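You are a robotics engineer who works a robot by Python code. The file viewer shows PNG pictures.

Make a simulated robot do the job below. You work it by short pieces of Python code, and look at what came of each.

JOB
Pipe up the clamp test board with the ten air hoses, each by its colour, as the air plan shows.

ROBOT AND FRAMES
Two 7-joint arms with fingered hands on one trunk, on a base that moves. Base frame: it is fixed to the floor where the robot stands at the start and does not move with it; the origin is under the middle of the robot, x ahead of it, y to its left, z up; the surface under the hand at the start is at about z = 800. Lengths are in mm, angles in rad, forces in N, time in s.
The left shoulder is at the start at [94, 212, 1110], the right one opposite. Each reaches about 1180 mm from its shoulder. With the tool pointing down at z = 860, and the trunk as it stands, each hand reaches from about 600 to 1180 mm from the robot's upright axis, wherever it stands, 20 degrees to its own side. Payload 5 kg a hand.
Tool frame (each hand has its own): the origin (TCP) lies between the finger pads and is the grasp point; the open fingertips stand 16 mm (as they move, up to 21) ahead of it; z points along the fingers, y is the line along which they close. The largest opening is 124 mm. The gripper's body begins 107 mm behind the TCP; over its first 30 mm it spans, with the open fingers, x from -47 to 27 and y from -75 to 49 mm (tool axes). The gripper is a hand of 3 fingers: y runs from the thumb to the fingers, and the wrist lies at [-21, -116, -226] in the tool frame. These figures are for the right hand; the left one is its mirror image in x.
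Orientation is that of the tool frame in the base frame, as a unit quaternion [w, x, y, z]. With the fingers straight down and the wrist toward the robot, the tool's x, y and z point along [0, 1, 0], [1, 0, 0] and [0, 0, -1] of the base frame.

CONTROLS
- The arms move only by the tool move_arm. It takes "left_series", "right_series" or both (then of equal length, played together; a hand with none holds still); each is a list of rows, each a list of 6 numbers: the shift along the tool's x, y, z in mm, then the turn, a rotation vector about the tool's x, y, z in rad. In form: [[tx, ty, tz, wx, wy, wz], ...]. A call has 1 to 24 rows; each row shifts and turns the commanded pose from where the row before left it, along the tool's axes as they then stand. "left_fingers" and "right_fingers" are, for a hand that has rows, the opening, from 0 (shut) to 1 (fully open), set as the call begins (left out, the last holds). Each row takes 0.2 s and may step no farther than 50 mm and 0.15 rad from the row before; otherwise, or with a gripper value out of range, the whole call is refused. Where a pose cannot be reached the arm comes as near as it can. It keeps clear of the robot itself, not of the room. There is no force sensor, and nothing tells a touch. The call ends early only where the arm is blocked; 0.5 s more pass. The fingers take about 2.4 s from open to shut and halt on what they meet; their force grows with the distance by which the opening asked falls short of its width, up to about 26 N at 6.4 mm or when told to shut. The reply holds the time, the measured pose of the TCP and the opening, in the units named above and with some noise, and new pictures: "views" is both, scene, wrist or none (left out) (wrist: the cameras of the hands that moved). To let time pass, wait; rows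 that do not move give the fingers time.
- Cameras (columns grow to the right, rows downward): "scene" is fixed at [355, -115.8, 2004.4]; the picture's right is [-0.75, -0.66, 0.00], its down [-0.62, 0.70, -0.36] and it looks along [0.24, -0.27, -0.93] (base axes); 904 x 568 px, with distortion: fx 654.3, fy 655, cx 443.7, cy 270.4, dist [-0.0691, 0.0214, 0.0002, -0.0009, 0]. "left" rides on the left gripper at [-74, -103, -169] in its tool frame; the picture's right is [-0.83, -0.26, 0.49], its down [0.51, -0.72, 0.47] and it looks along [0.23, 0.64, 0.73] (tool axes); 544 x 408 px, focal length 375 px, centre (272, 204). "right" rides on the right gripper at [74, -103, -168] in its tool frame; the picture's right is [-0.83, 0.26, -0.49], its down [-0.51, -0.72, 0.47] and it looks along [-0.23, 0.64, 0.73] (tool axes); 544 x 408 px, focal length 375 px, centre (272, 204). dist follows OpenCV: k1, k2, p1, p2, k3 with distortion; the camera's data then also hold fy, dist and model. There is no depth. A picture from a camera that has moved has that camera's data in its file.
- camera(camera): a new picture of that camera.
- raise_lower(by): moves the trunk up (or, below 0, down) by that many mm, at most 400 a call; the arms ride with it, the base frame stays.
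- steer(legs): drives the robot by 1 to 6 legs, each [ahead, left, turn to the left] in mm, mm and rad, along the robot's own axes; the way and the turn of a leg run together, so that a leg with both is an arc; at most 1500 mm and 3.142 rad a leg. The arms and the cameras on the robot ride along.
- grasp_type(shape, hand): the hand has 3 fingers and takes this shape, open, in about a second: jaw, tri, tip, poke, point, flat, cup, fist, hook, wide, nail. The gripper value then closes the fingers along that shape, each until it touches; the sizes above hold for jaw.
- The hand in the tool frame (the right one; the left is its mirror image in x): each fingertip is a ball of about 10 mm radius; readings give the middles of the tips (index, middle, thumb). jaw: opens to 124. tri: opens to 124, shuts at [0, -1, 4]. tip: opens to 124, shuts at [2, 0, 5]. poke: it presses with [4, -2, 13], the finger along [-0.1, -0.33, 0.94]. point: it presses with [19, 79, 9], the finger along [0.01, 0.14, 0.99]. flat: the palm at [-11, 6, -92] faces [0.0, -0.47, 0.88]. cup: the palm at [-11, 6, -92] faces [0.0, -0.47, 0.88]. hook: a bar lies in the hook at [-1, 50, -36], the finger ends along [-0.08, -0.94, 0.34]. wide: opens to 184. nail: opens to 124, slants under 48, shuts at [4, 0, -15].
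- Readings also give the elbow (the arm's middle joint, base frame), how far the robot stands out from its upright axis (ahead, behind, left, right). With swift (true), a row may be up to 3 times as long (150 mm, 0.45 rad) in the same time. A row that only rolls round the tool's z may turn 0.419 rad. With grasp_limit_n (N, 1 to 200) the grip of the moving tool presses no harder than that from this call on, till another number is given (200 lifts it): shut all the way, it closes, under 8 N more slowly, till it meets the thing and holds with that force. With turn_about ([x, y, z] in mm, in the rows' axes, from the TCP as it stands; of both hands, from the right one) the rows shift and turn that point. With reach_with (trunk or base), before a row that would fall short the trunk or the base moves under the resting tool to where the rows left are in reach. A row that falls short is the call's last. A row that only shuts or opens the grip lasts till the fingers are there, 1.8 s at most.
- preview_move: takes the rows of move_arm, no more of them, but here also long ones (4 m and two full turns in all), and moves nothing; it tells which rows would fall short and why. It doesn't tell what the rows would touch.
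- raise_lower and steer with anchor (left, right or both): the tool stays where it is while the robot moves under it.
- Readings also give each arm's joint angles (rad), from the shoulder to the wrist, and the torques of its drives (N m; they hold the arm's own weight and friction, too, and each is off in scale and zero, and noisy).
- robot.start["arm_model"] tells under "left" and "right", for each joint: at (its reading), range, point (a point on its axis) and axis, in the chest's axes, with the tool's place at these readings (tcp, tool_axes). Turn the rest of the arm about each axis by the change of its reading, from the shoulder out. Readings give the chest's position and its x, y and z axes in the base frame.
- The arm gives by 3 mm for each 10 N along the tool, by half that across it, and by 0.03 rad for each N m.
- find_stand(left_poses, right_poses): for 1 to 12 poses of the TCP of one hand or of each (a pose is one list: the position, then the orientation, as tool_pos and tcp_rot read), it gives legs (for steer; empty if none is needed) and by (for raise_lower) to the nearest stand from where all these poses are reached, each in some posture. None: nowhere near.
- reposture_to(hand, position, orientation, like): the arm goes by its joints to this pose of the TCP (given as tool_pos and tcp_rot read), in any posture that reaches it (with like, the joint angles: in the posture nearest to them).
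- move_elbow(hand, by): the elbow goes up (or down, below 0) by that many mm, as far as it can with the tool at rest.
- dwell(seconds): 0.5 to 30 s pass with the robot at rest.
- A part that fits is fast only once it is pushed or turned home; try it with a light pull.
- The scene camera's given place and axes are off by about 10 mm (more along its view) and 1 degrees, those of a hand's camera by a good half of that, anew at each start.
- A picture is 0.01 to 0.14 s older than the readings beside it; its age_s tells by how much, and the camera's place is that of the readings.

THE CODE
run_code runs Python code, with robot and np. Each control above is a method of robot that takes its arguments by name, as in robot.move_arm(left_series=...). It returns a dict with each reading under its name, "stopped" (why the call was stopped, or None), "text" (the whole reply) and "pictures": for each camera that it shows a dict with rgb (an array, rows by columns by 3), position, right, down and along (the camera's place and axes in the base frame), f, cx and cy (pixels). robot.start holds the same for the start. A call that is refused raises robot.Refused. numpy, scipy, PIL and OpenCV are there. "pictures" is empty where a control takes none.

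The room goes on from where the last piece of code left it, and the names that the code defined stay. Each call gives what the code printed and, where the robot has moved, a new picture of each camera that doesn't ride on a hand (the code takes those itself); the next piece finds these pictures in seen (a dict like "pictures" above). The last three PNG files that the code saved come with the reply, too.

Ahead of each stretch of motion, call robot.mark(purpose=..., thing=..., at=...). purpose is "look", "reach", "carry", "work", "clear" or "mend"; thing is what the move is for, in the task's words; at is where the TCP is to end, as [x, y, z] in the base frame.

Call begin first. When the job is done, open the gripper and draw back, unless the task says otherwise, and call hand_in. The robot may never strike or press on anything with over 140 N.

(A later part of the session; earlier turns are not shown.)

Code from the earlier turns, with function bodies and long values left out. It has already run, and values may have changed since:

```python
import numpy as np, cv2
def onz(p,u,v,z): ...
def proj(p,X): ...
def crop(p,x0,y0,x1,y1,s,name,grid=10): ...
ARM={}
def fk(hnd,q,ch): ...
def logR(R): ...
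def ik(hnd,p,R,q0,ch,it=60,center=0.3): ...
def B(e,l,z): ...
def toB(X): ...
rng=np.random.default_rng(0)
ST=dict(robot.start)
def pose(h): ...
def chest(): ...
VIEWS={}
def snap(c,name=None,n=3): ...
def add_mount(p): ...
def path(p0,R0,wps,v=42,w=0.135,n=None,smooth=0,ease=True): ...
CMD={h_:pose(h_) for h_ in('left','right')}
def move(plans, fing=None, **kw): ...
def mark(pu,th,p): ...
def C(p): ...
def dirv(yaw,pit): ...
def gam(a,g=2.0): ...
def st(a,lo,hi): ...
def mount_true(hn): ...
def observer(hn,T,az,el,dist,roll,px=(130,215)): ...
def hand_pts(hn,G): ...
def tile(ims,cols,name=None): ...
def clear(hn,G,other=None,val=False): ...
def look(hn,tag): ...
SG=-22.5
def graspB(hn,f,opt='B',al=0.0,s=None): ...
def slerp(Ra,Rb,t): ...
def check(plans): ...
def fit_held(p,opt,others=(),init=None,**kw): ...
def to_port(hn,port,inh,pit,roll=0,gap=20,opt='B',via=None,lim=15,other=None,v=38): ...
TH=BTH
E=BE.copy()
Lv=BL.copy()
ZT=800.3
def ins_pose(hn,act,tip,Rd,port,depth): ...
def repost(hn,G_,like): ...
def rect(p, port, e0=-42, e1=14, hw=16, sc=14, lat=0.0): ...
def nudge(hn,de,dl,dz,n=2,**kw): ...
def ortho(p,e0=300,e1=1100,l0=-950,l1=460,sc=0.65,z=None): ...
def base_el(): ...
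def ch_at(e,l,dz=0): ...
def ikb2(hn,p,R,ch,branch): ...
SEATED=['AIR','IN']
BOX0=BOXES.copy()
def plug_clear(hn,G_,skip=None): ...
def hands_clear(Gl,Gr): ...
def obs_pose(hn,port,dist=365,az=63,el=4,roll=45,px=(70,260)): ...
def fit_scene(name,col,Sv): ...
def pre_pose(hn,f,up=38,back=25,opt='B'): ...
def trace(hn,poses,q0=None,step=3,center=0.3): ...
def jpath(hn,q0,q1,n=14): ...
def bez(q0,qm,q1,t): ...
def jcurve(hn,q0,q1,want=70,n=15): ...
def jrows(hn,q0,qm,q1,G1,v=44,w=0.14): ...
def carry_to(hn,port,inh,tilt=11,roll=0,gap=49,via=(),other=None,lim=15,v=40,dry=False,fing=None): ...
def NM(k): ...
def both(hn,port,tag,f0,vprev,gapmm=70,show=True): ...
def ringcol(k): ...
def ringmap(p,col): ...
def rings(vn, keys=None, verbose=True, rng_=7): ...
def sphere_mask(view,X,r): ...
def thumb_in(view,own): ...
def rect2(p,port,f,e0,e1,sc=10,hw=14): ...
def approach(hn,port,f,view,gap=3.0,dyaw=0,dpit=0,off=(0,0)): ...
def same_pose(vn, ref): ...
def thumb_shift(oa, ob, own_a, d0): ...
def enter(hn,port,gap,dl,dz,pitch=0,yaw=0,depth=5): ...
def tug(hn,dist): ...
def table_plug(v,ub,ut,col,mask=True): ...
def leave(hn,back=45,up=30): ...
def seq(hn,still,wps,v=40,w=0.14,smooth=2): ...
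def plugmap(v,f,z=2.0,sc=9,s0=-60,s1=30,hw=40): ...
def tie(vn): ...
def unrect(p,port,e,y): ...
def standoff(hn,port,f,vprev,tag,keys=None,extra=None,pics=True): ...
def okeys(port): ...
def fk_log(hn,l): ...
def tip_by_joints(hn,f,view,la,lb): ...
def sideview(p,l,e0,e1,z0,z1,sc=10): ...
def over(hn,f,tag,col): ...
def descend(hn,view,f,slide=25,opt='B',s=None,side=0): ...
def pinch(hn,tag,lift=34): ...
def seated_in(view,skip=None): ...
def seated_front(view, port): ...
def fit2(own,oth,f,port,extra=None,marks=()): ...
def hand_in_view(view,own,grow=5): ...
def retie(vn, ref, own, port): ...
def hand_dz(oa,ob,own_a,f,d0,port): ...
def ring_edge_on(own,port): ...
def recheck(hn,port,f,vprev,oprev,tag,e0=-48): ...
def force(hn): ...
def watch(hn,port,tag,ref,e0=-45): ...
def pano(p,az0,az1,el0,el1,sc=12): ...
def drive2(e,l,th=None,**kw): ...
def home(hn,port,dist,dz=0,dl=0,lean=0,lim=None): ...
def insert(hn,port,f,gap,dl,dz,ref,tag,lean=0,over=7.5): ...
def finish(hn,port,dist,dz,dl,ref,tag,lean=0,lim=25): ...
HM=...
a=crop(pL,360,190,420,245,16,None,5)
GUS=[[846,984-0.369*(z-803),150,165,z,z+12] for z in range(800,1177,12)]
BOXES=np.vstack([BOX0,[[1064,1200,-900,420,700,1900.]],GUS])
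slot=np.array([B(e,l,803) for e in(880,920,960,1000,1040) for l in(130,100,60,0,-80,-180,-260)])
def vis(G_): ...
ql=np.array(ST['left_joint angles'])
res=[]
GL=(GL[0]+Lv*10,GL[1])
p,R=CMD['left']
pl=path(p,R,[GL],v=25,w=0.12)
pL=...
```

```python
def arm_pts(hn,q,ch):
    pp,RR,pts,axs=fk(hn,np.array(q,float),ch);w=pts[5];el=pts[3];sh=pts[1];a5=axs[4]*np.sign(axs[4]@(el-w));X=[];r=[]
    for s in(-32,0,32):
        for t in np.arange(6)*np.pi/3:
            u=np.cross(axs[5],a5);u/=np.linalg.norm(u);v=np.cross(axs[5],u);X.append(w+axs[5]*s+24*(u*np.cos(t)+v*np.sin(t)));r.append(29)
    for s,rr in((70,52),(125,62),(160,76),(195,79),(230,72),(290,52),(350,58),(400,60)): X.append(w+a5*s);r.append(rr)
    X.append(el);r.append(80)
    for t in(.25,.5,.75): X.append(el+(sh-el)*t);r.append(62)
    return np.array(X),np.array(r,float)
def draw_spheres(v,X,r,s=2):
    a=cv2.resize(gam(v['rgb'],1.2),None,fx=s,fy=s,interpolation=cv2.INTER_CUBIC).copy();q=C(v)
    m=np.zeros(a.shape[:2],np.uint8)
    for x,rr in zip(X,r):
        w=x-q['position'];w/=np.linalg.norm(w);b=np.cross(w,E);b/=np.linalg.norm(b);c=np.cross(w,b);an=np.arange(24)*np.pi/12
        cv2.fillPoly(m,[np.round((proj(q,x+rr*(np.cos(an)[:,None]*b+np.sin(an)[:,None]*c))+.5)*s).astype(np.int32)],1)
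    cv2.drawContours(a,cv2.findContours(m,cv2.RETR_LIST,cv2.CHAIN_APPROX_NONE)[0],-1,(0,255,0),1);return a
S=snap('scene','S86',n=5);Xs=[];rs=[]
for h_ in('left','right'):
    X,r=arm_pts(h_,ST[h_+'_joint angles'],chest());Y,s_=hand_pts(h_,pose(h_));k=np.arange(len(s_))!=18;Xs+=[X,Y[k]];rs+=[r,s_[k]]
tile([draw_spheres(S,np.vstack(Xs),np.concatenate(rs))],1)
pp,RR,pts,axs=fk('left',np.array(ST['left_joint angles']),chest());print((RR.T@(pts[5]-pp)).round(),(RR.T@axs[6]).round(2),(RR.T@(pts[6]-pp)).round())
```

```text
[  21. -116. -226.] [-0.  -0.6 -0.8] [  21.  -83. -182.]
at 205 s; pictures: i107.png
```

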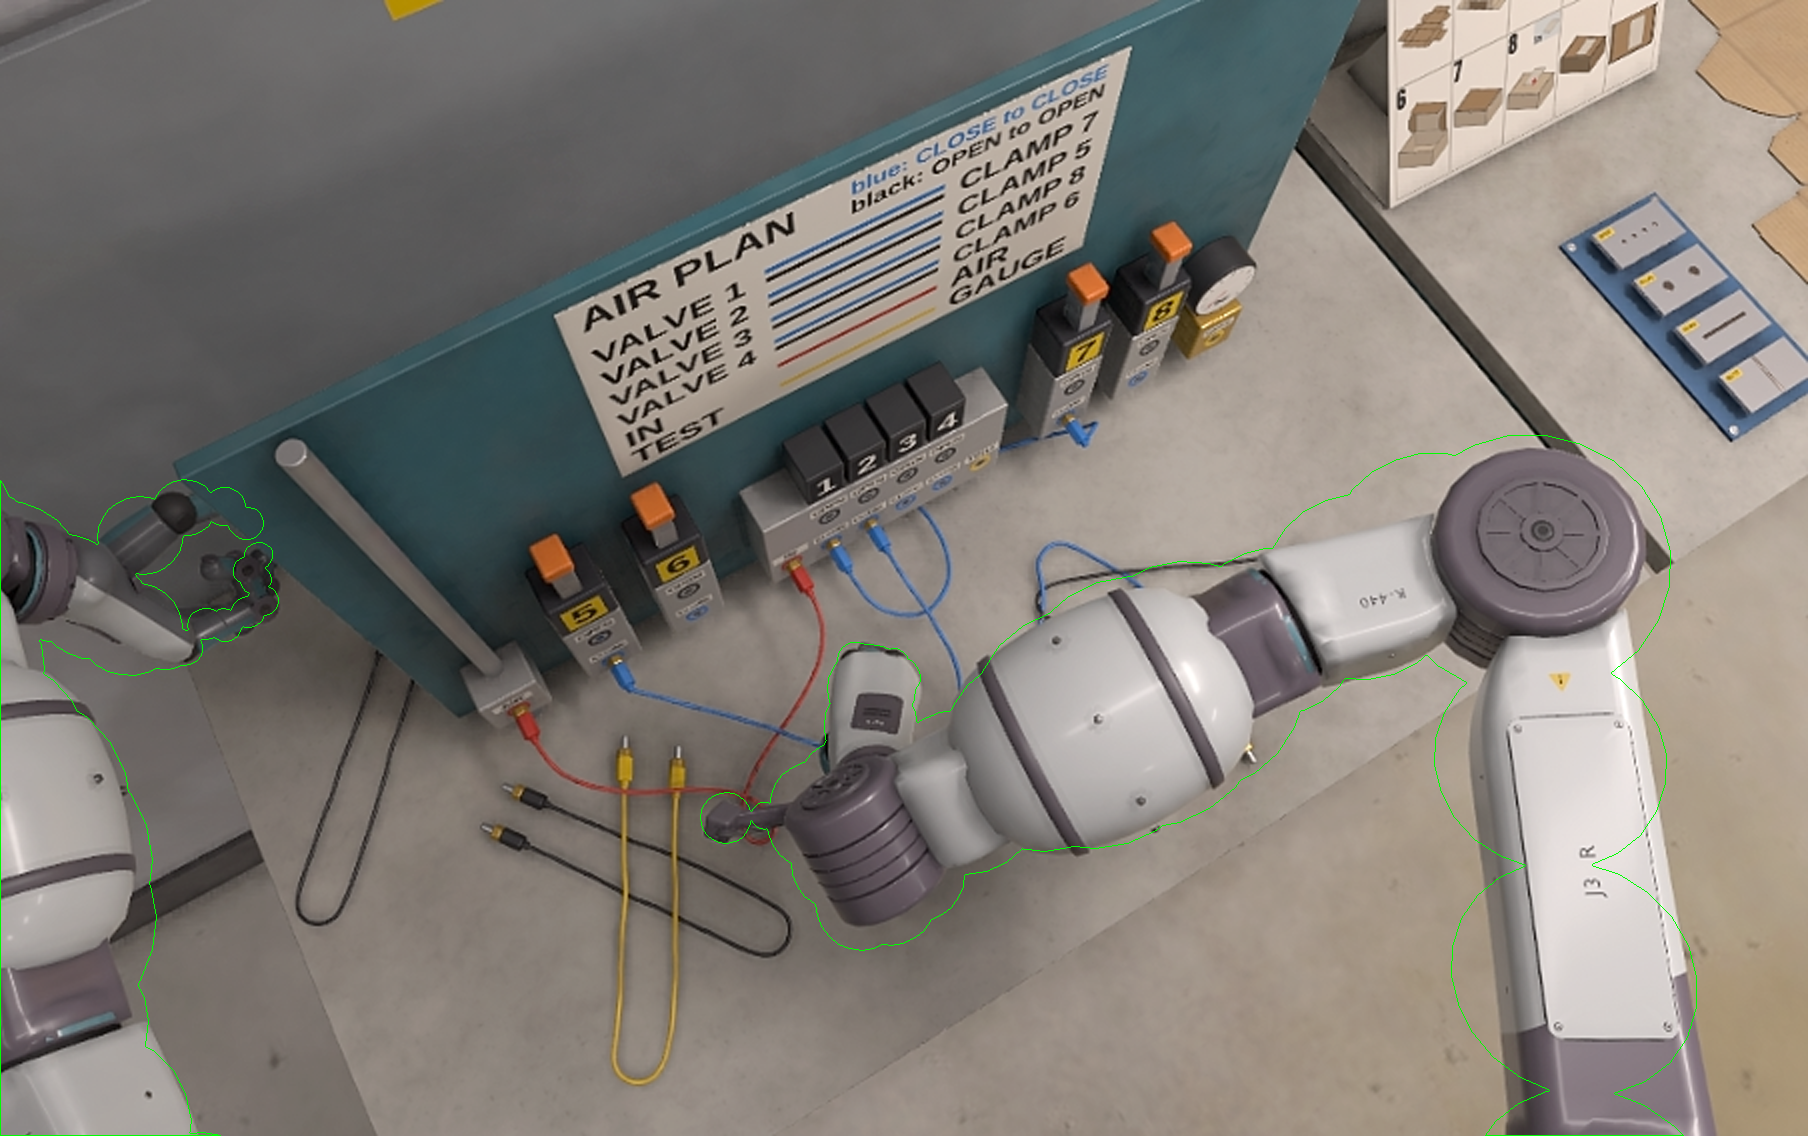

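```python
v=snap('right','R87',n=6)
tile([gam(ortho(VIEWS['S84'],380,800,-680,-60,1.5),1.2),gam(ortho(S,380,800,-680,-60,1.5),1.2),gam(crop(v,0,0,544,408,2,None,20),1.2),gam(crop(VIEWS['L83c'],250,20,420,180,5,None,10),1.3)],2)
```

```text
at 205 s; pictures: i108.png
```

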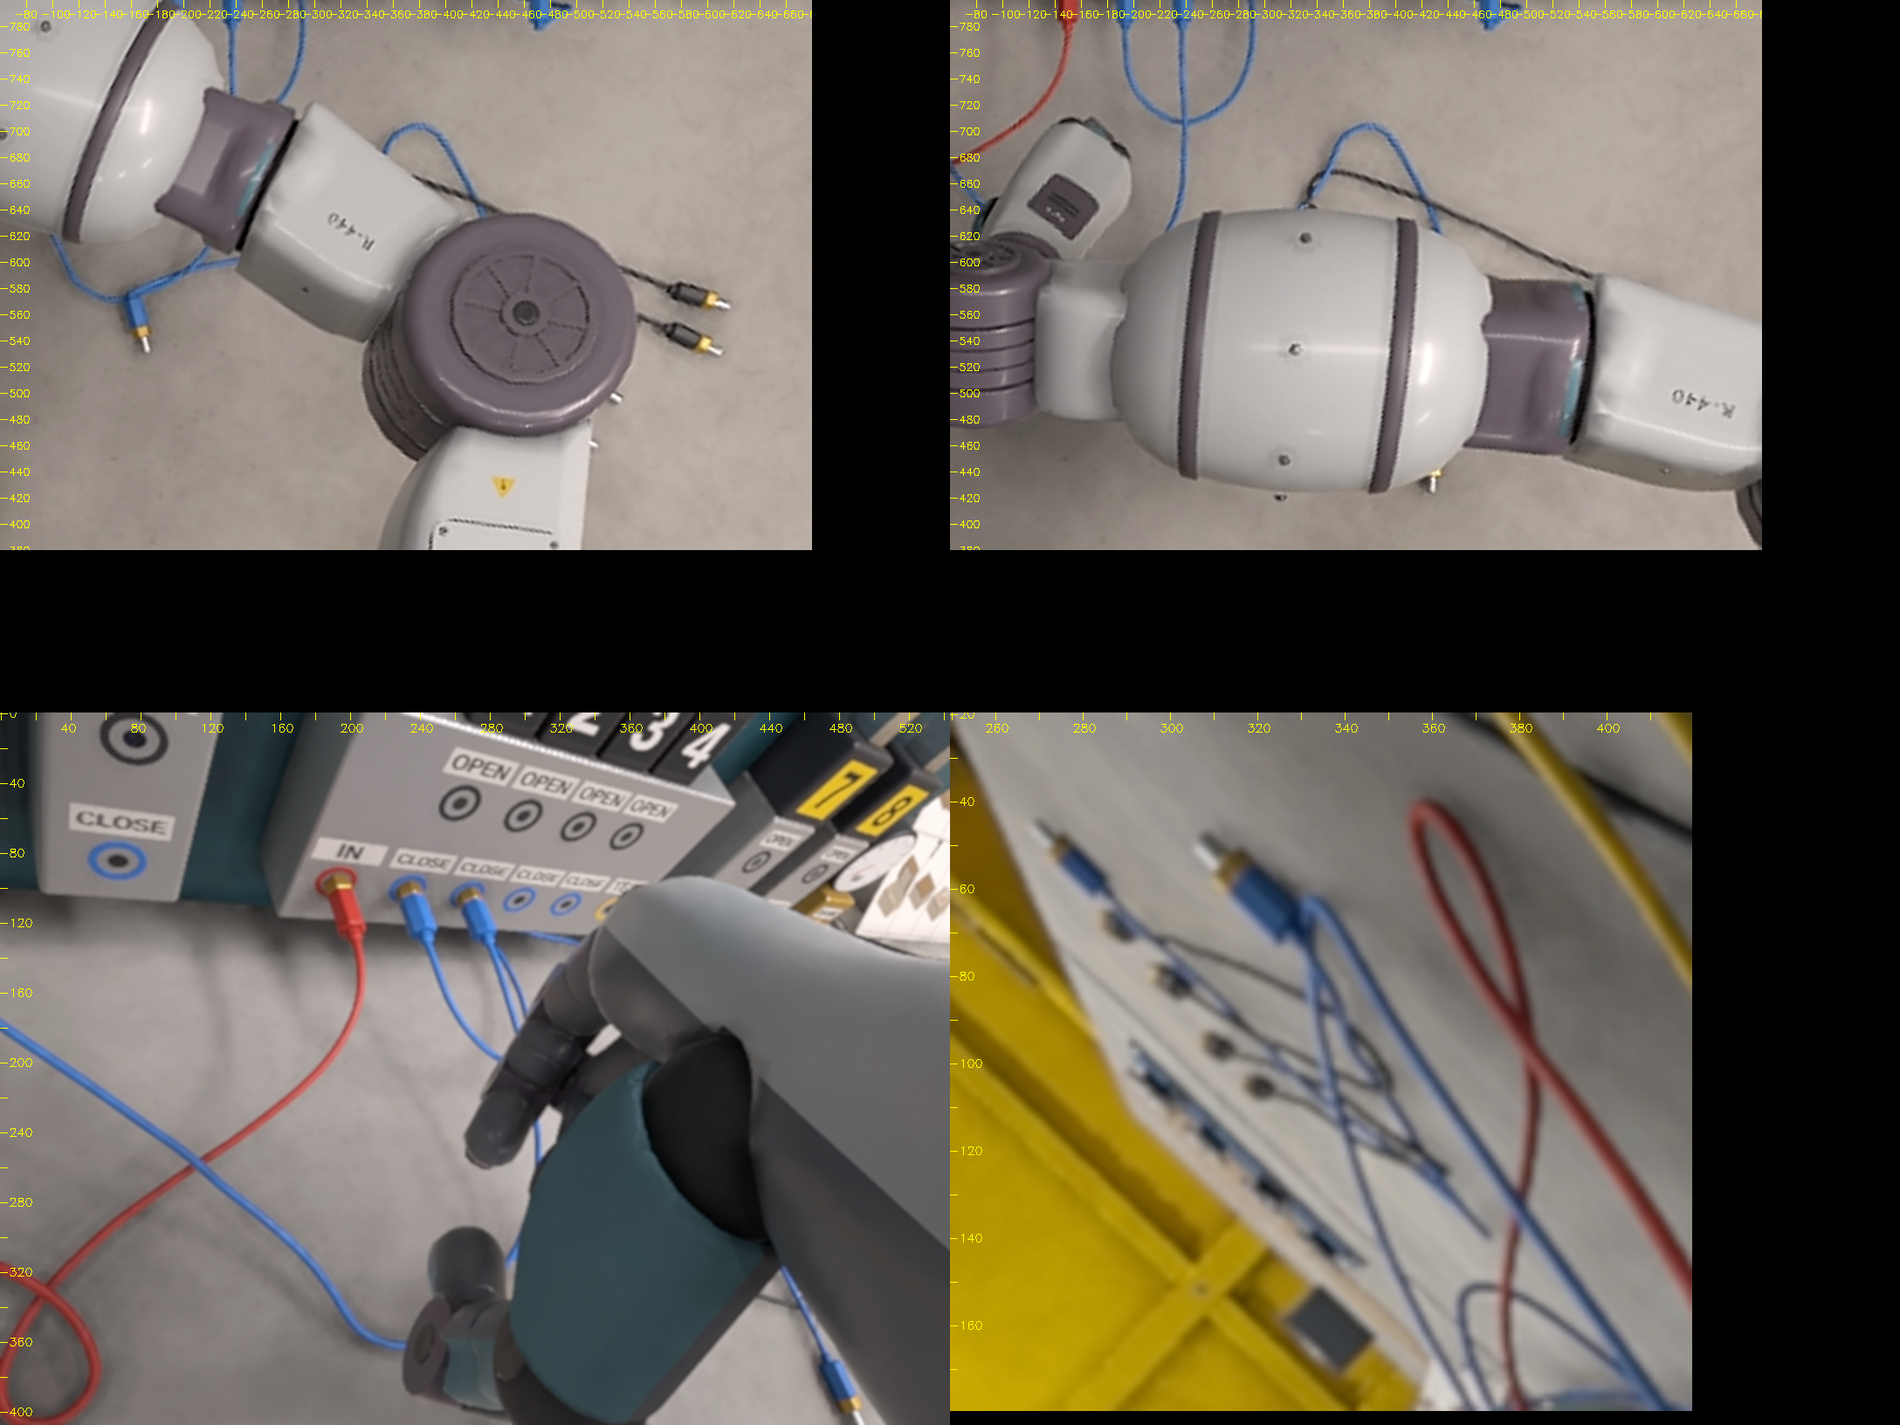

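```python
import inspect
names=['table_plug','pre_pose','leave','seq','check','mark','move','over','descend','pinch','plug_tool','obs_pose','carry_to','standoff','approach','recheck','nudge','insert','finish','home','tug','watch','jcurve','jrows','trace','drive2','path','go','clear','plug_clear','hands_clear','wrench','force','at_port','grasp_R','graspB','pivot','slerp','comp','repost','ik','ikb2','ikinfo','ch_at','base_el','fk','chest','jpath','arm_pts','hand_pts','draw_spheres','snap','rings','rect','rect2','fit2','fit_held','fitplug','ortho','plugmap','pano','sideview','overlay','around','crop','gam','tile','onz','proj','C','tool_of','pose','B','toB','lean']
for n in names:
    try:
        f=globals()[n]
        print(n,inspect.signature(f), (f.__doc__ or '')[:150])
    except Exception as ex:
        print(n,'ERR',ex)
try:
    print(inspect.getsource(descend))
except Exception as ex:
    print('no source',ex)
print(SEATED, base_el())
print({k:(type(v)) for k,v in ST.items()})
```

```text
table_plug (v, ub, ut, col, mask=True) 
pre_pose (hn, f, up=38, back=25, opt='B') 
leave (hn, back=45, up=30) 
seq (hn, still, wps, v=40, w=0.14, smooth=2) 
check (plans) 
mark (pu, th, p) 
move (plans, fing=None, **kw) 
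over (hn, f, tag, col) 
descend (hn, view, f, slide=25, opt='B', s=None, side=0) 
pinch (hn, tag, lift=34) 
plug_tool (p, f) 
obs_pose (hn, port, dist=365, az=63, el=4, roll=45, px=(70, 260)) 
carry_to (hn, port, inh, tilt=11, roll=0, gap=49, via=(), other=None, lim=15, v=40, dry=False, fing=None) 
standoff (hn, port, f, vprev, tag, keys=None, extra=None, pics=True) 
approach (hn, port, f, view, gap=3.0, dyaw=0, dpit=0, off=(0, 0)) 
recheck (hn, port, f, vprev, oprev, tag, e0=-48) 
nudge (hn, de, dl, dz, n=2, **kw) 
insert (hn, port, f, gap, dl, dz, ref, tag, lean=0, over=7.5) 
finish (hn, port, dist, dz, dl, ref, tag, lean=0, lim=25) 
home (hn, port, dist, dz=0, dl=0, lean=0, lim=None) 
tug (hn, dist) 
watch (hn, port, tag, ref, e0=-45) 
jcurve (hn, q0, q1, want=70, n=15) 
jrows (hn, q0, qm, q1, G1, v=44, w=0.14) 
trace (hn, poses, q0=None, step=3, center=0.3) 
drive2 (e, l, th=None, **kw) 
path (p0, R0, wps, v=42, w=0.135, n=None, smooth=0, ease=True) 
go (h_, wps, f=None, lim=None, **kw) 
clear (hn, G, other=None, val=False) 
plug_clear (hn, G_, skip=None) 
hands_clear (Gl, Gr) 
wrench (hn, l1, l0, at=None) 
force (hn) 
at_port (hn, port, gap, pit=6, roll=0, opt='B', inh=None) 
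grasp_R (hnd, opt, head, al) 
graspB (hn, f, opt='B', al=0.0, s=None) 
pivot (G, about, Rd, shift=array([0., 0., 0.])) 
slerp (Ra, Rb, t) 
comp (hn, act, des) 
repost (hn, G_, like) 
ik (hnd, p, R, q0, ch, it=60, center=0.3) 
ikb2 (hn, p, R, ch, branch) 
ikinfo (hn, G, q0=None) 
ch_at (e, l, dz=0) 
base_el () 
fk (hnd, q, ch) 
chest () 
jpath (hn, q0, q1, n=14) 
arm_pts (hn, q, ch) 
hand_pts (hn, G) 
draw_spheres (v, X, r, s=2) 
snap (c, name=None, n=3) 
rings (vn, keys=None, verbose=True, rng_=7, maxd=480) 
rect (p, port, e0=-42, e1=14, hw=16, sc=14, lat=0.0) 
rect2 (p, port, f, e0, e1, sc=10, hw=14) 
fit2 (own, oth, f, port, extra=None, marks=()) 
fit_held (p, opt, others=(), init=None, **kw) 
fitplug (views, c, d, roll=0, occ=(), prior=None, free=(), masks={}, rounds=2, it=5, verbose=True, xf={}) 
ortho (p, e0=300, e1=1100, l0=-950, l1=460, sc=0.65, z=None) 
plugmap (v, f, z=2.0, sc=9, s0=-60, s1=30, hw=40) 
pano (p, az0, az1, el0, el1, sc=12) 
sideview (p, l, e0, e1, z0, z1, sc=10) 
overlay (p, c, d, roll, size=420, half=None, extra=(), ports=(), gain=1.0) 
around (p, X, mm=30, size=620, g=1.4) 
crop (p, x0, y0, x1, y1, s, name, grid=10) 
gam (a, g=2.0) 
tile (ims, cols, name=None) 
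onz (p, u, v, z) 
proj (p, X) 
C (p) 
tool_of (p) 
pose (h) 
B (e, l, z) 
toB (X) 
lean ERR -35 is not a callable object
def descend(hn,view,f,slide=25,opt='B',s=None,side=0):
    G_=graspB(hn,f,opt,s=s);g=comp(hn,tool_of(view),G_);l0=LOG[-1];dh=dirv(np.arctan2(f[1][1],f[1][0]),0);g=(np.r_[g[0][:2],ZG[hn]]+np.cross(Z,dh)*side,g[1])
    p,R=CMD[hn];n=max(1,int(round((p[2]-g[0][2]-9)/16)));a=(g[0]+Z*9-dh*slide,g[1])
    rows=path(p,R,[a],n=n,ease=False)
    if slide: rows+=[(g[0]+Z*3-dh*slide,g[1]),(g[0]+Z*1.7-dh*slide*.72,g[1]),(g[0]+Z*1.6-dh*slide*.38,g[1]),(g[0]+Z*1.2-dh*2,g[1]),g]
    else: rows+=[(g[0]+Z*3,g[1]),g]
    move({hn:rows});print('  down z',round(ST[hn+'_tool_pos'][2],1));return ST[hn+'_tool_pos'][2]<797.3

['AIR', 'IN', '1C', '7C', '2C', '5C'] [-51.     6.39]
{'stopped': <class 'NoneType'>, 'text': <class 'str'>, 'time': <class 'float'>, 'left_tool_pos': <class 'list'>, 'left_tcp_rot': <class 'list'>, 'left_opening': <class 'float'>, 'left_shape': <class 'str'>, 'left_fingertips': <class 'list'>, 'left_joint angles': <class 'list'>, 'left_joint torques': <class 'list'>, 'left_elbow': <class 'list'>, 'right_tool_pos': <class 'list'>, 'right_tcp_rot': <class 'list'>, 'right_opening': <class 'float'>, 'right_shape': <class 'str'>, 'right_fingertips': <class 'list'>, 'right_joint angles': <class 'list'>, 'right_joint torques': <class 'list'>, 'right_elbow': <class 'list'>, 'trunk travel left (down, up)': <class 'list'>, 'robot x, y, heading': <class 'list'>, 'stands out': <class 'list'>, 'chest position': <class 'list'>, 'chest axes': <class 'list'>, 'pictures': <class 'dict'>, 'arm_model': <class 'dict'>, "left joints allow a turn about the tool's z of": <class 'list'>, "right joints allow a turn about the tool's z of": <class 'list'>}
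at 205 s; pictures: none, as the robot has not moved
```

```python
sc=snap('scene','S88',n=5);vl=snap('left','L88',n=3);vr=snap('right','R88',n=3)
tile([gam(crop(sc,0,0,904,568,2,None,50),1.2)],1)
tile([gam(ortho(sc,330,1080,-900,460,1.35),1.3)],1)
tile([gam(crop(vl,0,0,544,408,2,None,20),1.3),gam(crop(vr,0,0,544,408,2,None,20),1.3)],2)
```

```text
at 205 s; pictures: i109.png, i110.png, i111.png
```

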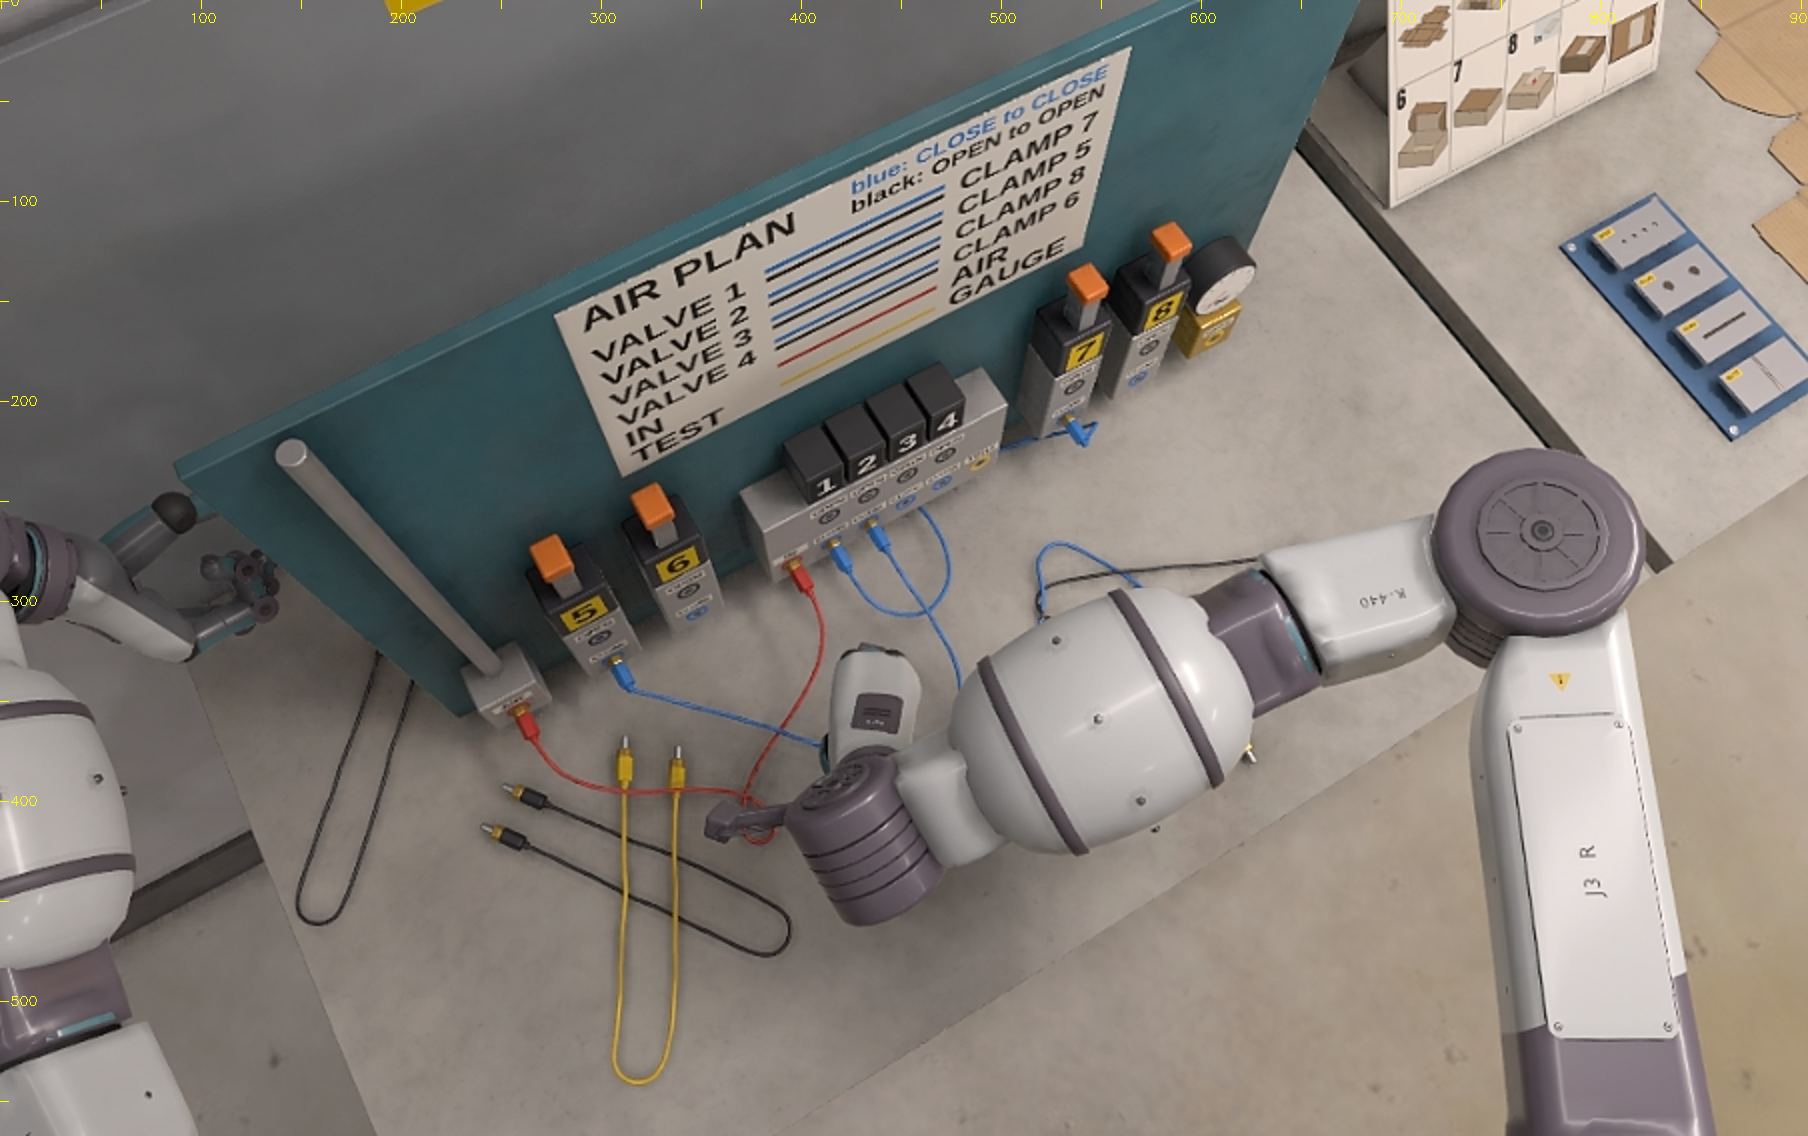

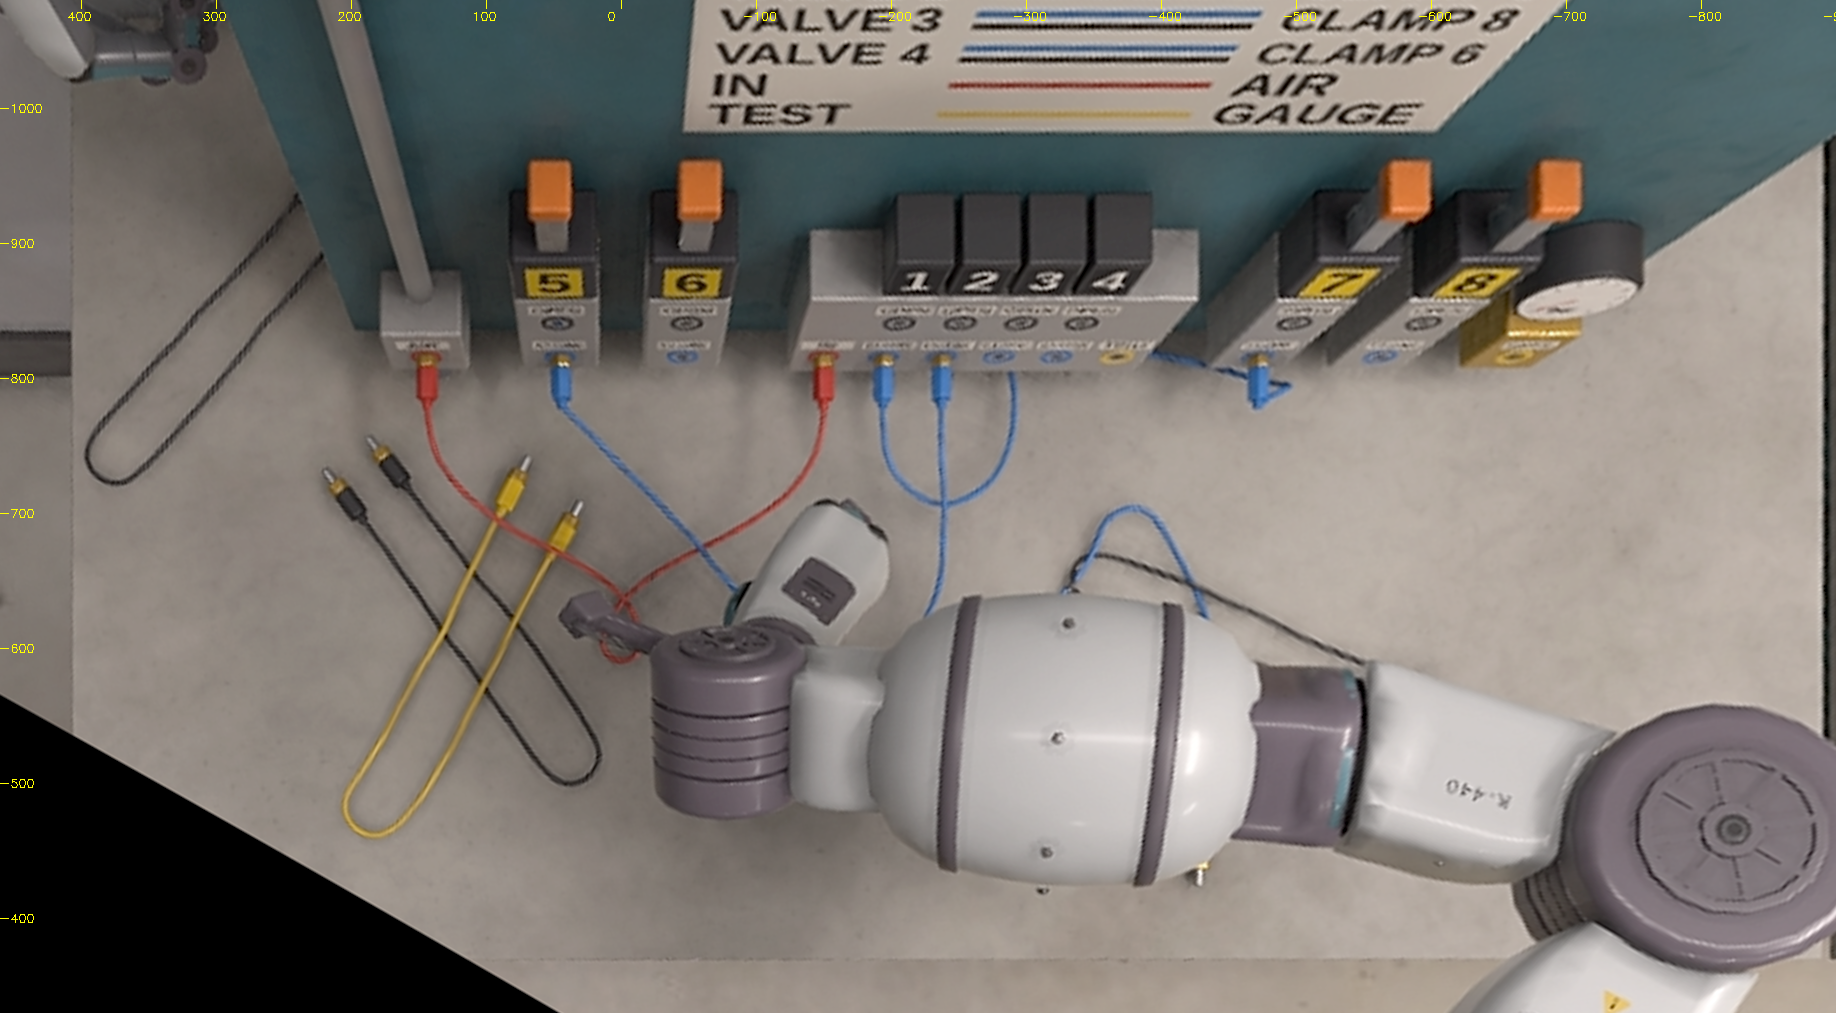

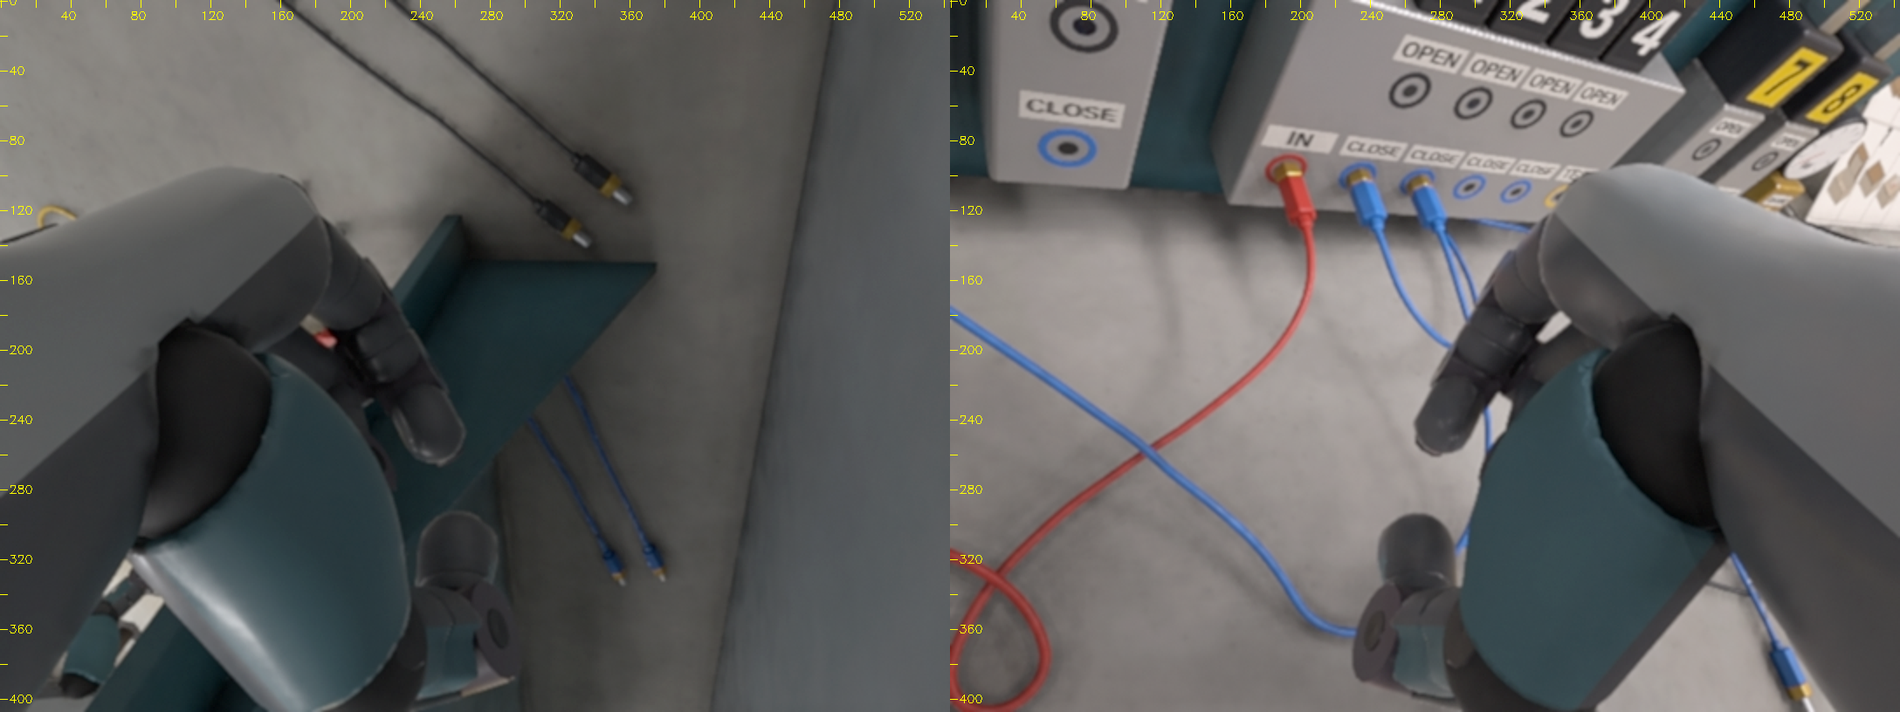

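```python
print(list(VIEWS)[-16:])
print(ARM['right']['rng'].round(2).tolist(), SG)
b2a=(B(545,-167,ZT+6.1),dirv(TH+np.radians(-168),0),0);b2b=(B(445,-429,ZT+6.1),dirv(TH+np.radians(172),0),0)
for nm,f in(('b2a',b2a),('b2b',b2b)):
    G=graspB('right',f)
    for bl in(150,6,-120,-232):
        ch=ch_at(-51,bl)
        o=[]
        for br in(1,-1):
            r=ikb2('right',G[0],G[1],ch,br)
            o.append(None if r is None else (round(r[0],2),r[1].round(2).tolist(),toB(r[2][3]).round().tolist()))
        print(nm,bl,o)
print(ST["right joints allow a turn about the tool's z of"])
```

```text
['R81', 'L81', 'R82', 'L82', 'L83a', 'L83b', 'L83c', 'S84', 'L85', 'S85', 'L86', 'S86', 'R87', 'S88', 'L88', 'R88']
[[-1.15, 2.97], [-0.4, 2.57], [-2.57, 2.57], [0.03, 2.51], [-2.86, 2.86], [-2.01, 2.01], [-3.0, 3.0]] -22.5
b2a 150 [(np.float64(0.86), [1.53, 1.1, -1.44, 1.66, -1.15, 1.13, 1.7], [244.0, -474.0, 1147.0]), (np.float64(0.82), [1.41, 1.08, -1.27, 1.66, 1.93, -1.18, -1.42], [235.0, -471.0, 1124.0])]
b2a 6 [(np.float64(0.77), [1.27, 0.87, -1.07, 1.75, -1.46, 1.22, 2.02], [276.0, -553.0, 1046.0]), (np.float64(0.77), [1.28, 0.87, -1.09, 1.75, 1.69, -1.22, -1.12], [277.0, -554.0, 1049.0])]
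b2a -120 [(np.float64(0.77), [1.32, 0.68, -1.14, 1.75, -1.59, 1.2, 2.21], [330.0, -609.0, 1017.0]), (np.float64(0.77), [1.35, 0.69, -1.18, 1.74, 1.57, -1.17, -0.93], [334.0, -612.0, 1027.0])]
b2a -232 [(np.float64(0.66), [1.29, 0.46, -1.11, 1.68, -1.74, 1.24, 2.34], [362.0, -631.0, 979.0]), (np.float64(0.83), [1.39, 0.5, -1.24, 1.68, 1.47, -1.14, -0.79], [380.0, -645.0, 1013.0])]
b2b 150 [(np.float64(0.93), [1.41, 1.49, -1.44, 1.55, -0.88, 1.08, 1.42], [82.0, -539.0, 1222.0]), (np.float64(0.76), [0.43, 1.36, -0.27, 1.55, 2.03, -1.24, -1.6], [53.0, -531.0, 1148.0])]
b2b 6 [(np.float64(0.68), [0.5, 1.3, -0.36, 1.83, -1.28, 1.11, 1.85], [61.0, -667.0, 1122.0]), (np.float64(0.69), [0.42, 1.21, -0.19, 1.83, 1.77, -1.21, -1.27], [50.0, -653.0, 1081.0])]
b2b -120 [(np.float64(0.52), [0.63, 1.15, -0.47, 2.0, -1.53, 1.12, 2.15], [91.0, -765.0, 1059.0]), (np.float64(0.52), [0.59, 1.11, -0.4, 2.0, 1.59, -1.17, -0.99], [85.0, -757.0, 1040.0])]
b2b -232 [(np.float64(0.43), [0.71, 0.94, -0.53, 2.08, -1.77, 1.22, 2.39], [128.0, -821.0, 979.0]), (np.float64(0.43), [0.76, 0.98, -0.6, 2.08, 1.4, -1.16, -0.74], [136.0, -832.0, 998.0])]
[4.363, -1.571]
at 205 s; pictures: none, as the robot has not moved
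```

```python
ims=[]
for k in('S84','S85','S86'):
    ims.append(gam(ortho(VIEWS[k],400,760,-480,20,1.8),1.3))
tile(ims,2)
ims=[]
for k in('R87','L83c','L82','R82'):
    ims.append(gam(ortho(VIEWS[k],400,760,-480,20,1.8),1.3))
tile(ims,2)
GP=pre_pose('right',b2a,up=60,back=0)
pr=path(*CMD['right'],[GP],v=40,w=0.14)
check({'right':pr});trace('right',pr,step=3,center=0.0)
print([l for l in ST['text'].split('\n') if 'allow' in l])
```

```text
right: n 19 board 124@2 table 58@18 | hands 382@0 | right hand would fall short: row 14, 15, 16, 17, 18 (row 14: joint 3, 7 at its end (1 is at the shoulder); short by 5.0 mm and 0.14 rad; another posture of the arm reaches the last pose; with reach_with the robot looks f
   0 [ 2.08  0.68 -1.89  2.14 -2.24  1.65 -1.  ] err 0.0 mg 0.36 elb [ 413. -481. 1273.] wr [ 492.  -62. 1153.]
   3 [ 2.1   0.8  -1.96  2.2  -2.38  1.36 -1.35] err 0.0 mg 0.31 elb [ 377. -527. 1276.] wr [ 476. -118. 1140.]
   6 [ 2.13  0.91 -2.03  2.2  -2.42  1.02 -1.74] err 0.0 mg 0.31 elb [ 339. -565. 1279.] wr [ 480. -174. 1127.]
   9 [ 2.2   0.96 -2.14  2.14 -2.25  0.67 -2.24] err 0.0 mg 0.37 elb [ 317. -582. 1294.] wr [ 503. -222. 1114.]
   12 [ 2.43  0.84 -2.48  2.03 -1.65  0.28 -3.  ] err 12.2 mg 0.00 elb [ 339. -549. 1367.] wr [ 539. -256. 1102.]
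   15 [ 1.45  0.96 -1.19  1.87 -1.51  1.04 -3.  ] err 291.4 mg 0.00 elb [ 283. -579. 1107.] wr [ 596. -266. 1094.]
   18 [ 1.19  0.74 -0.78  1.73 -1.56  1.48 -3.  ] err 412.8 mg 0.00 elb [ 291. -510. 1004.] wr [ 644. -255. 1085.]
[]
at 205 s; pictures: scene, i112.png, i113.png
```

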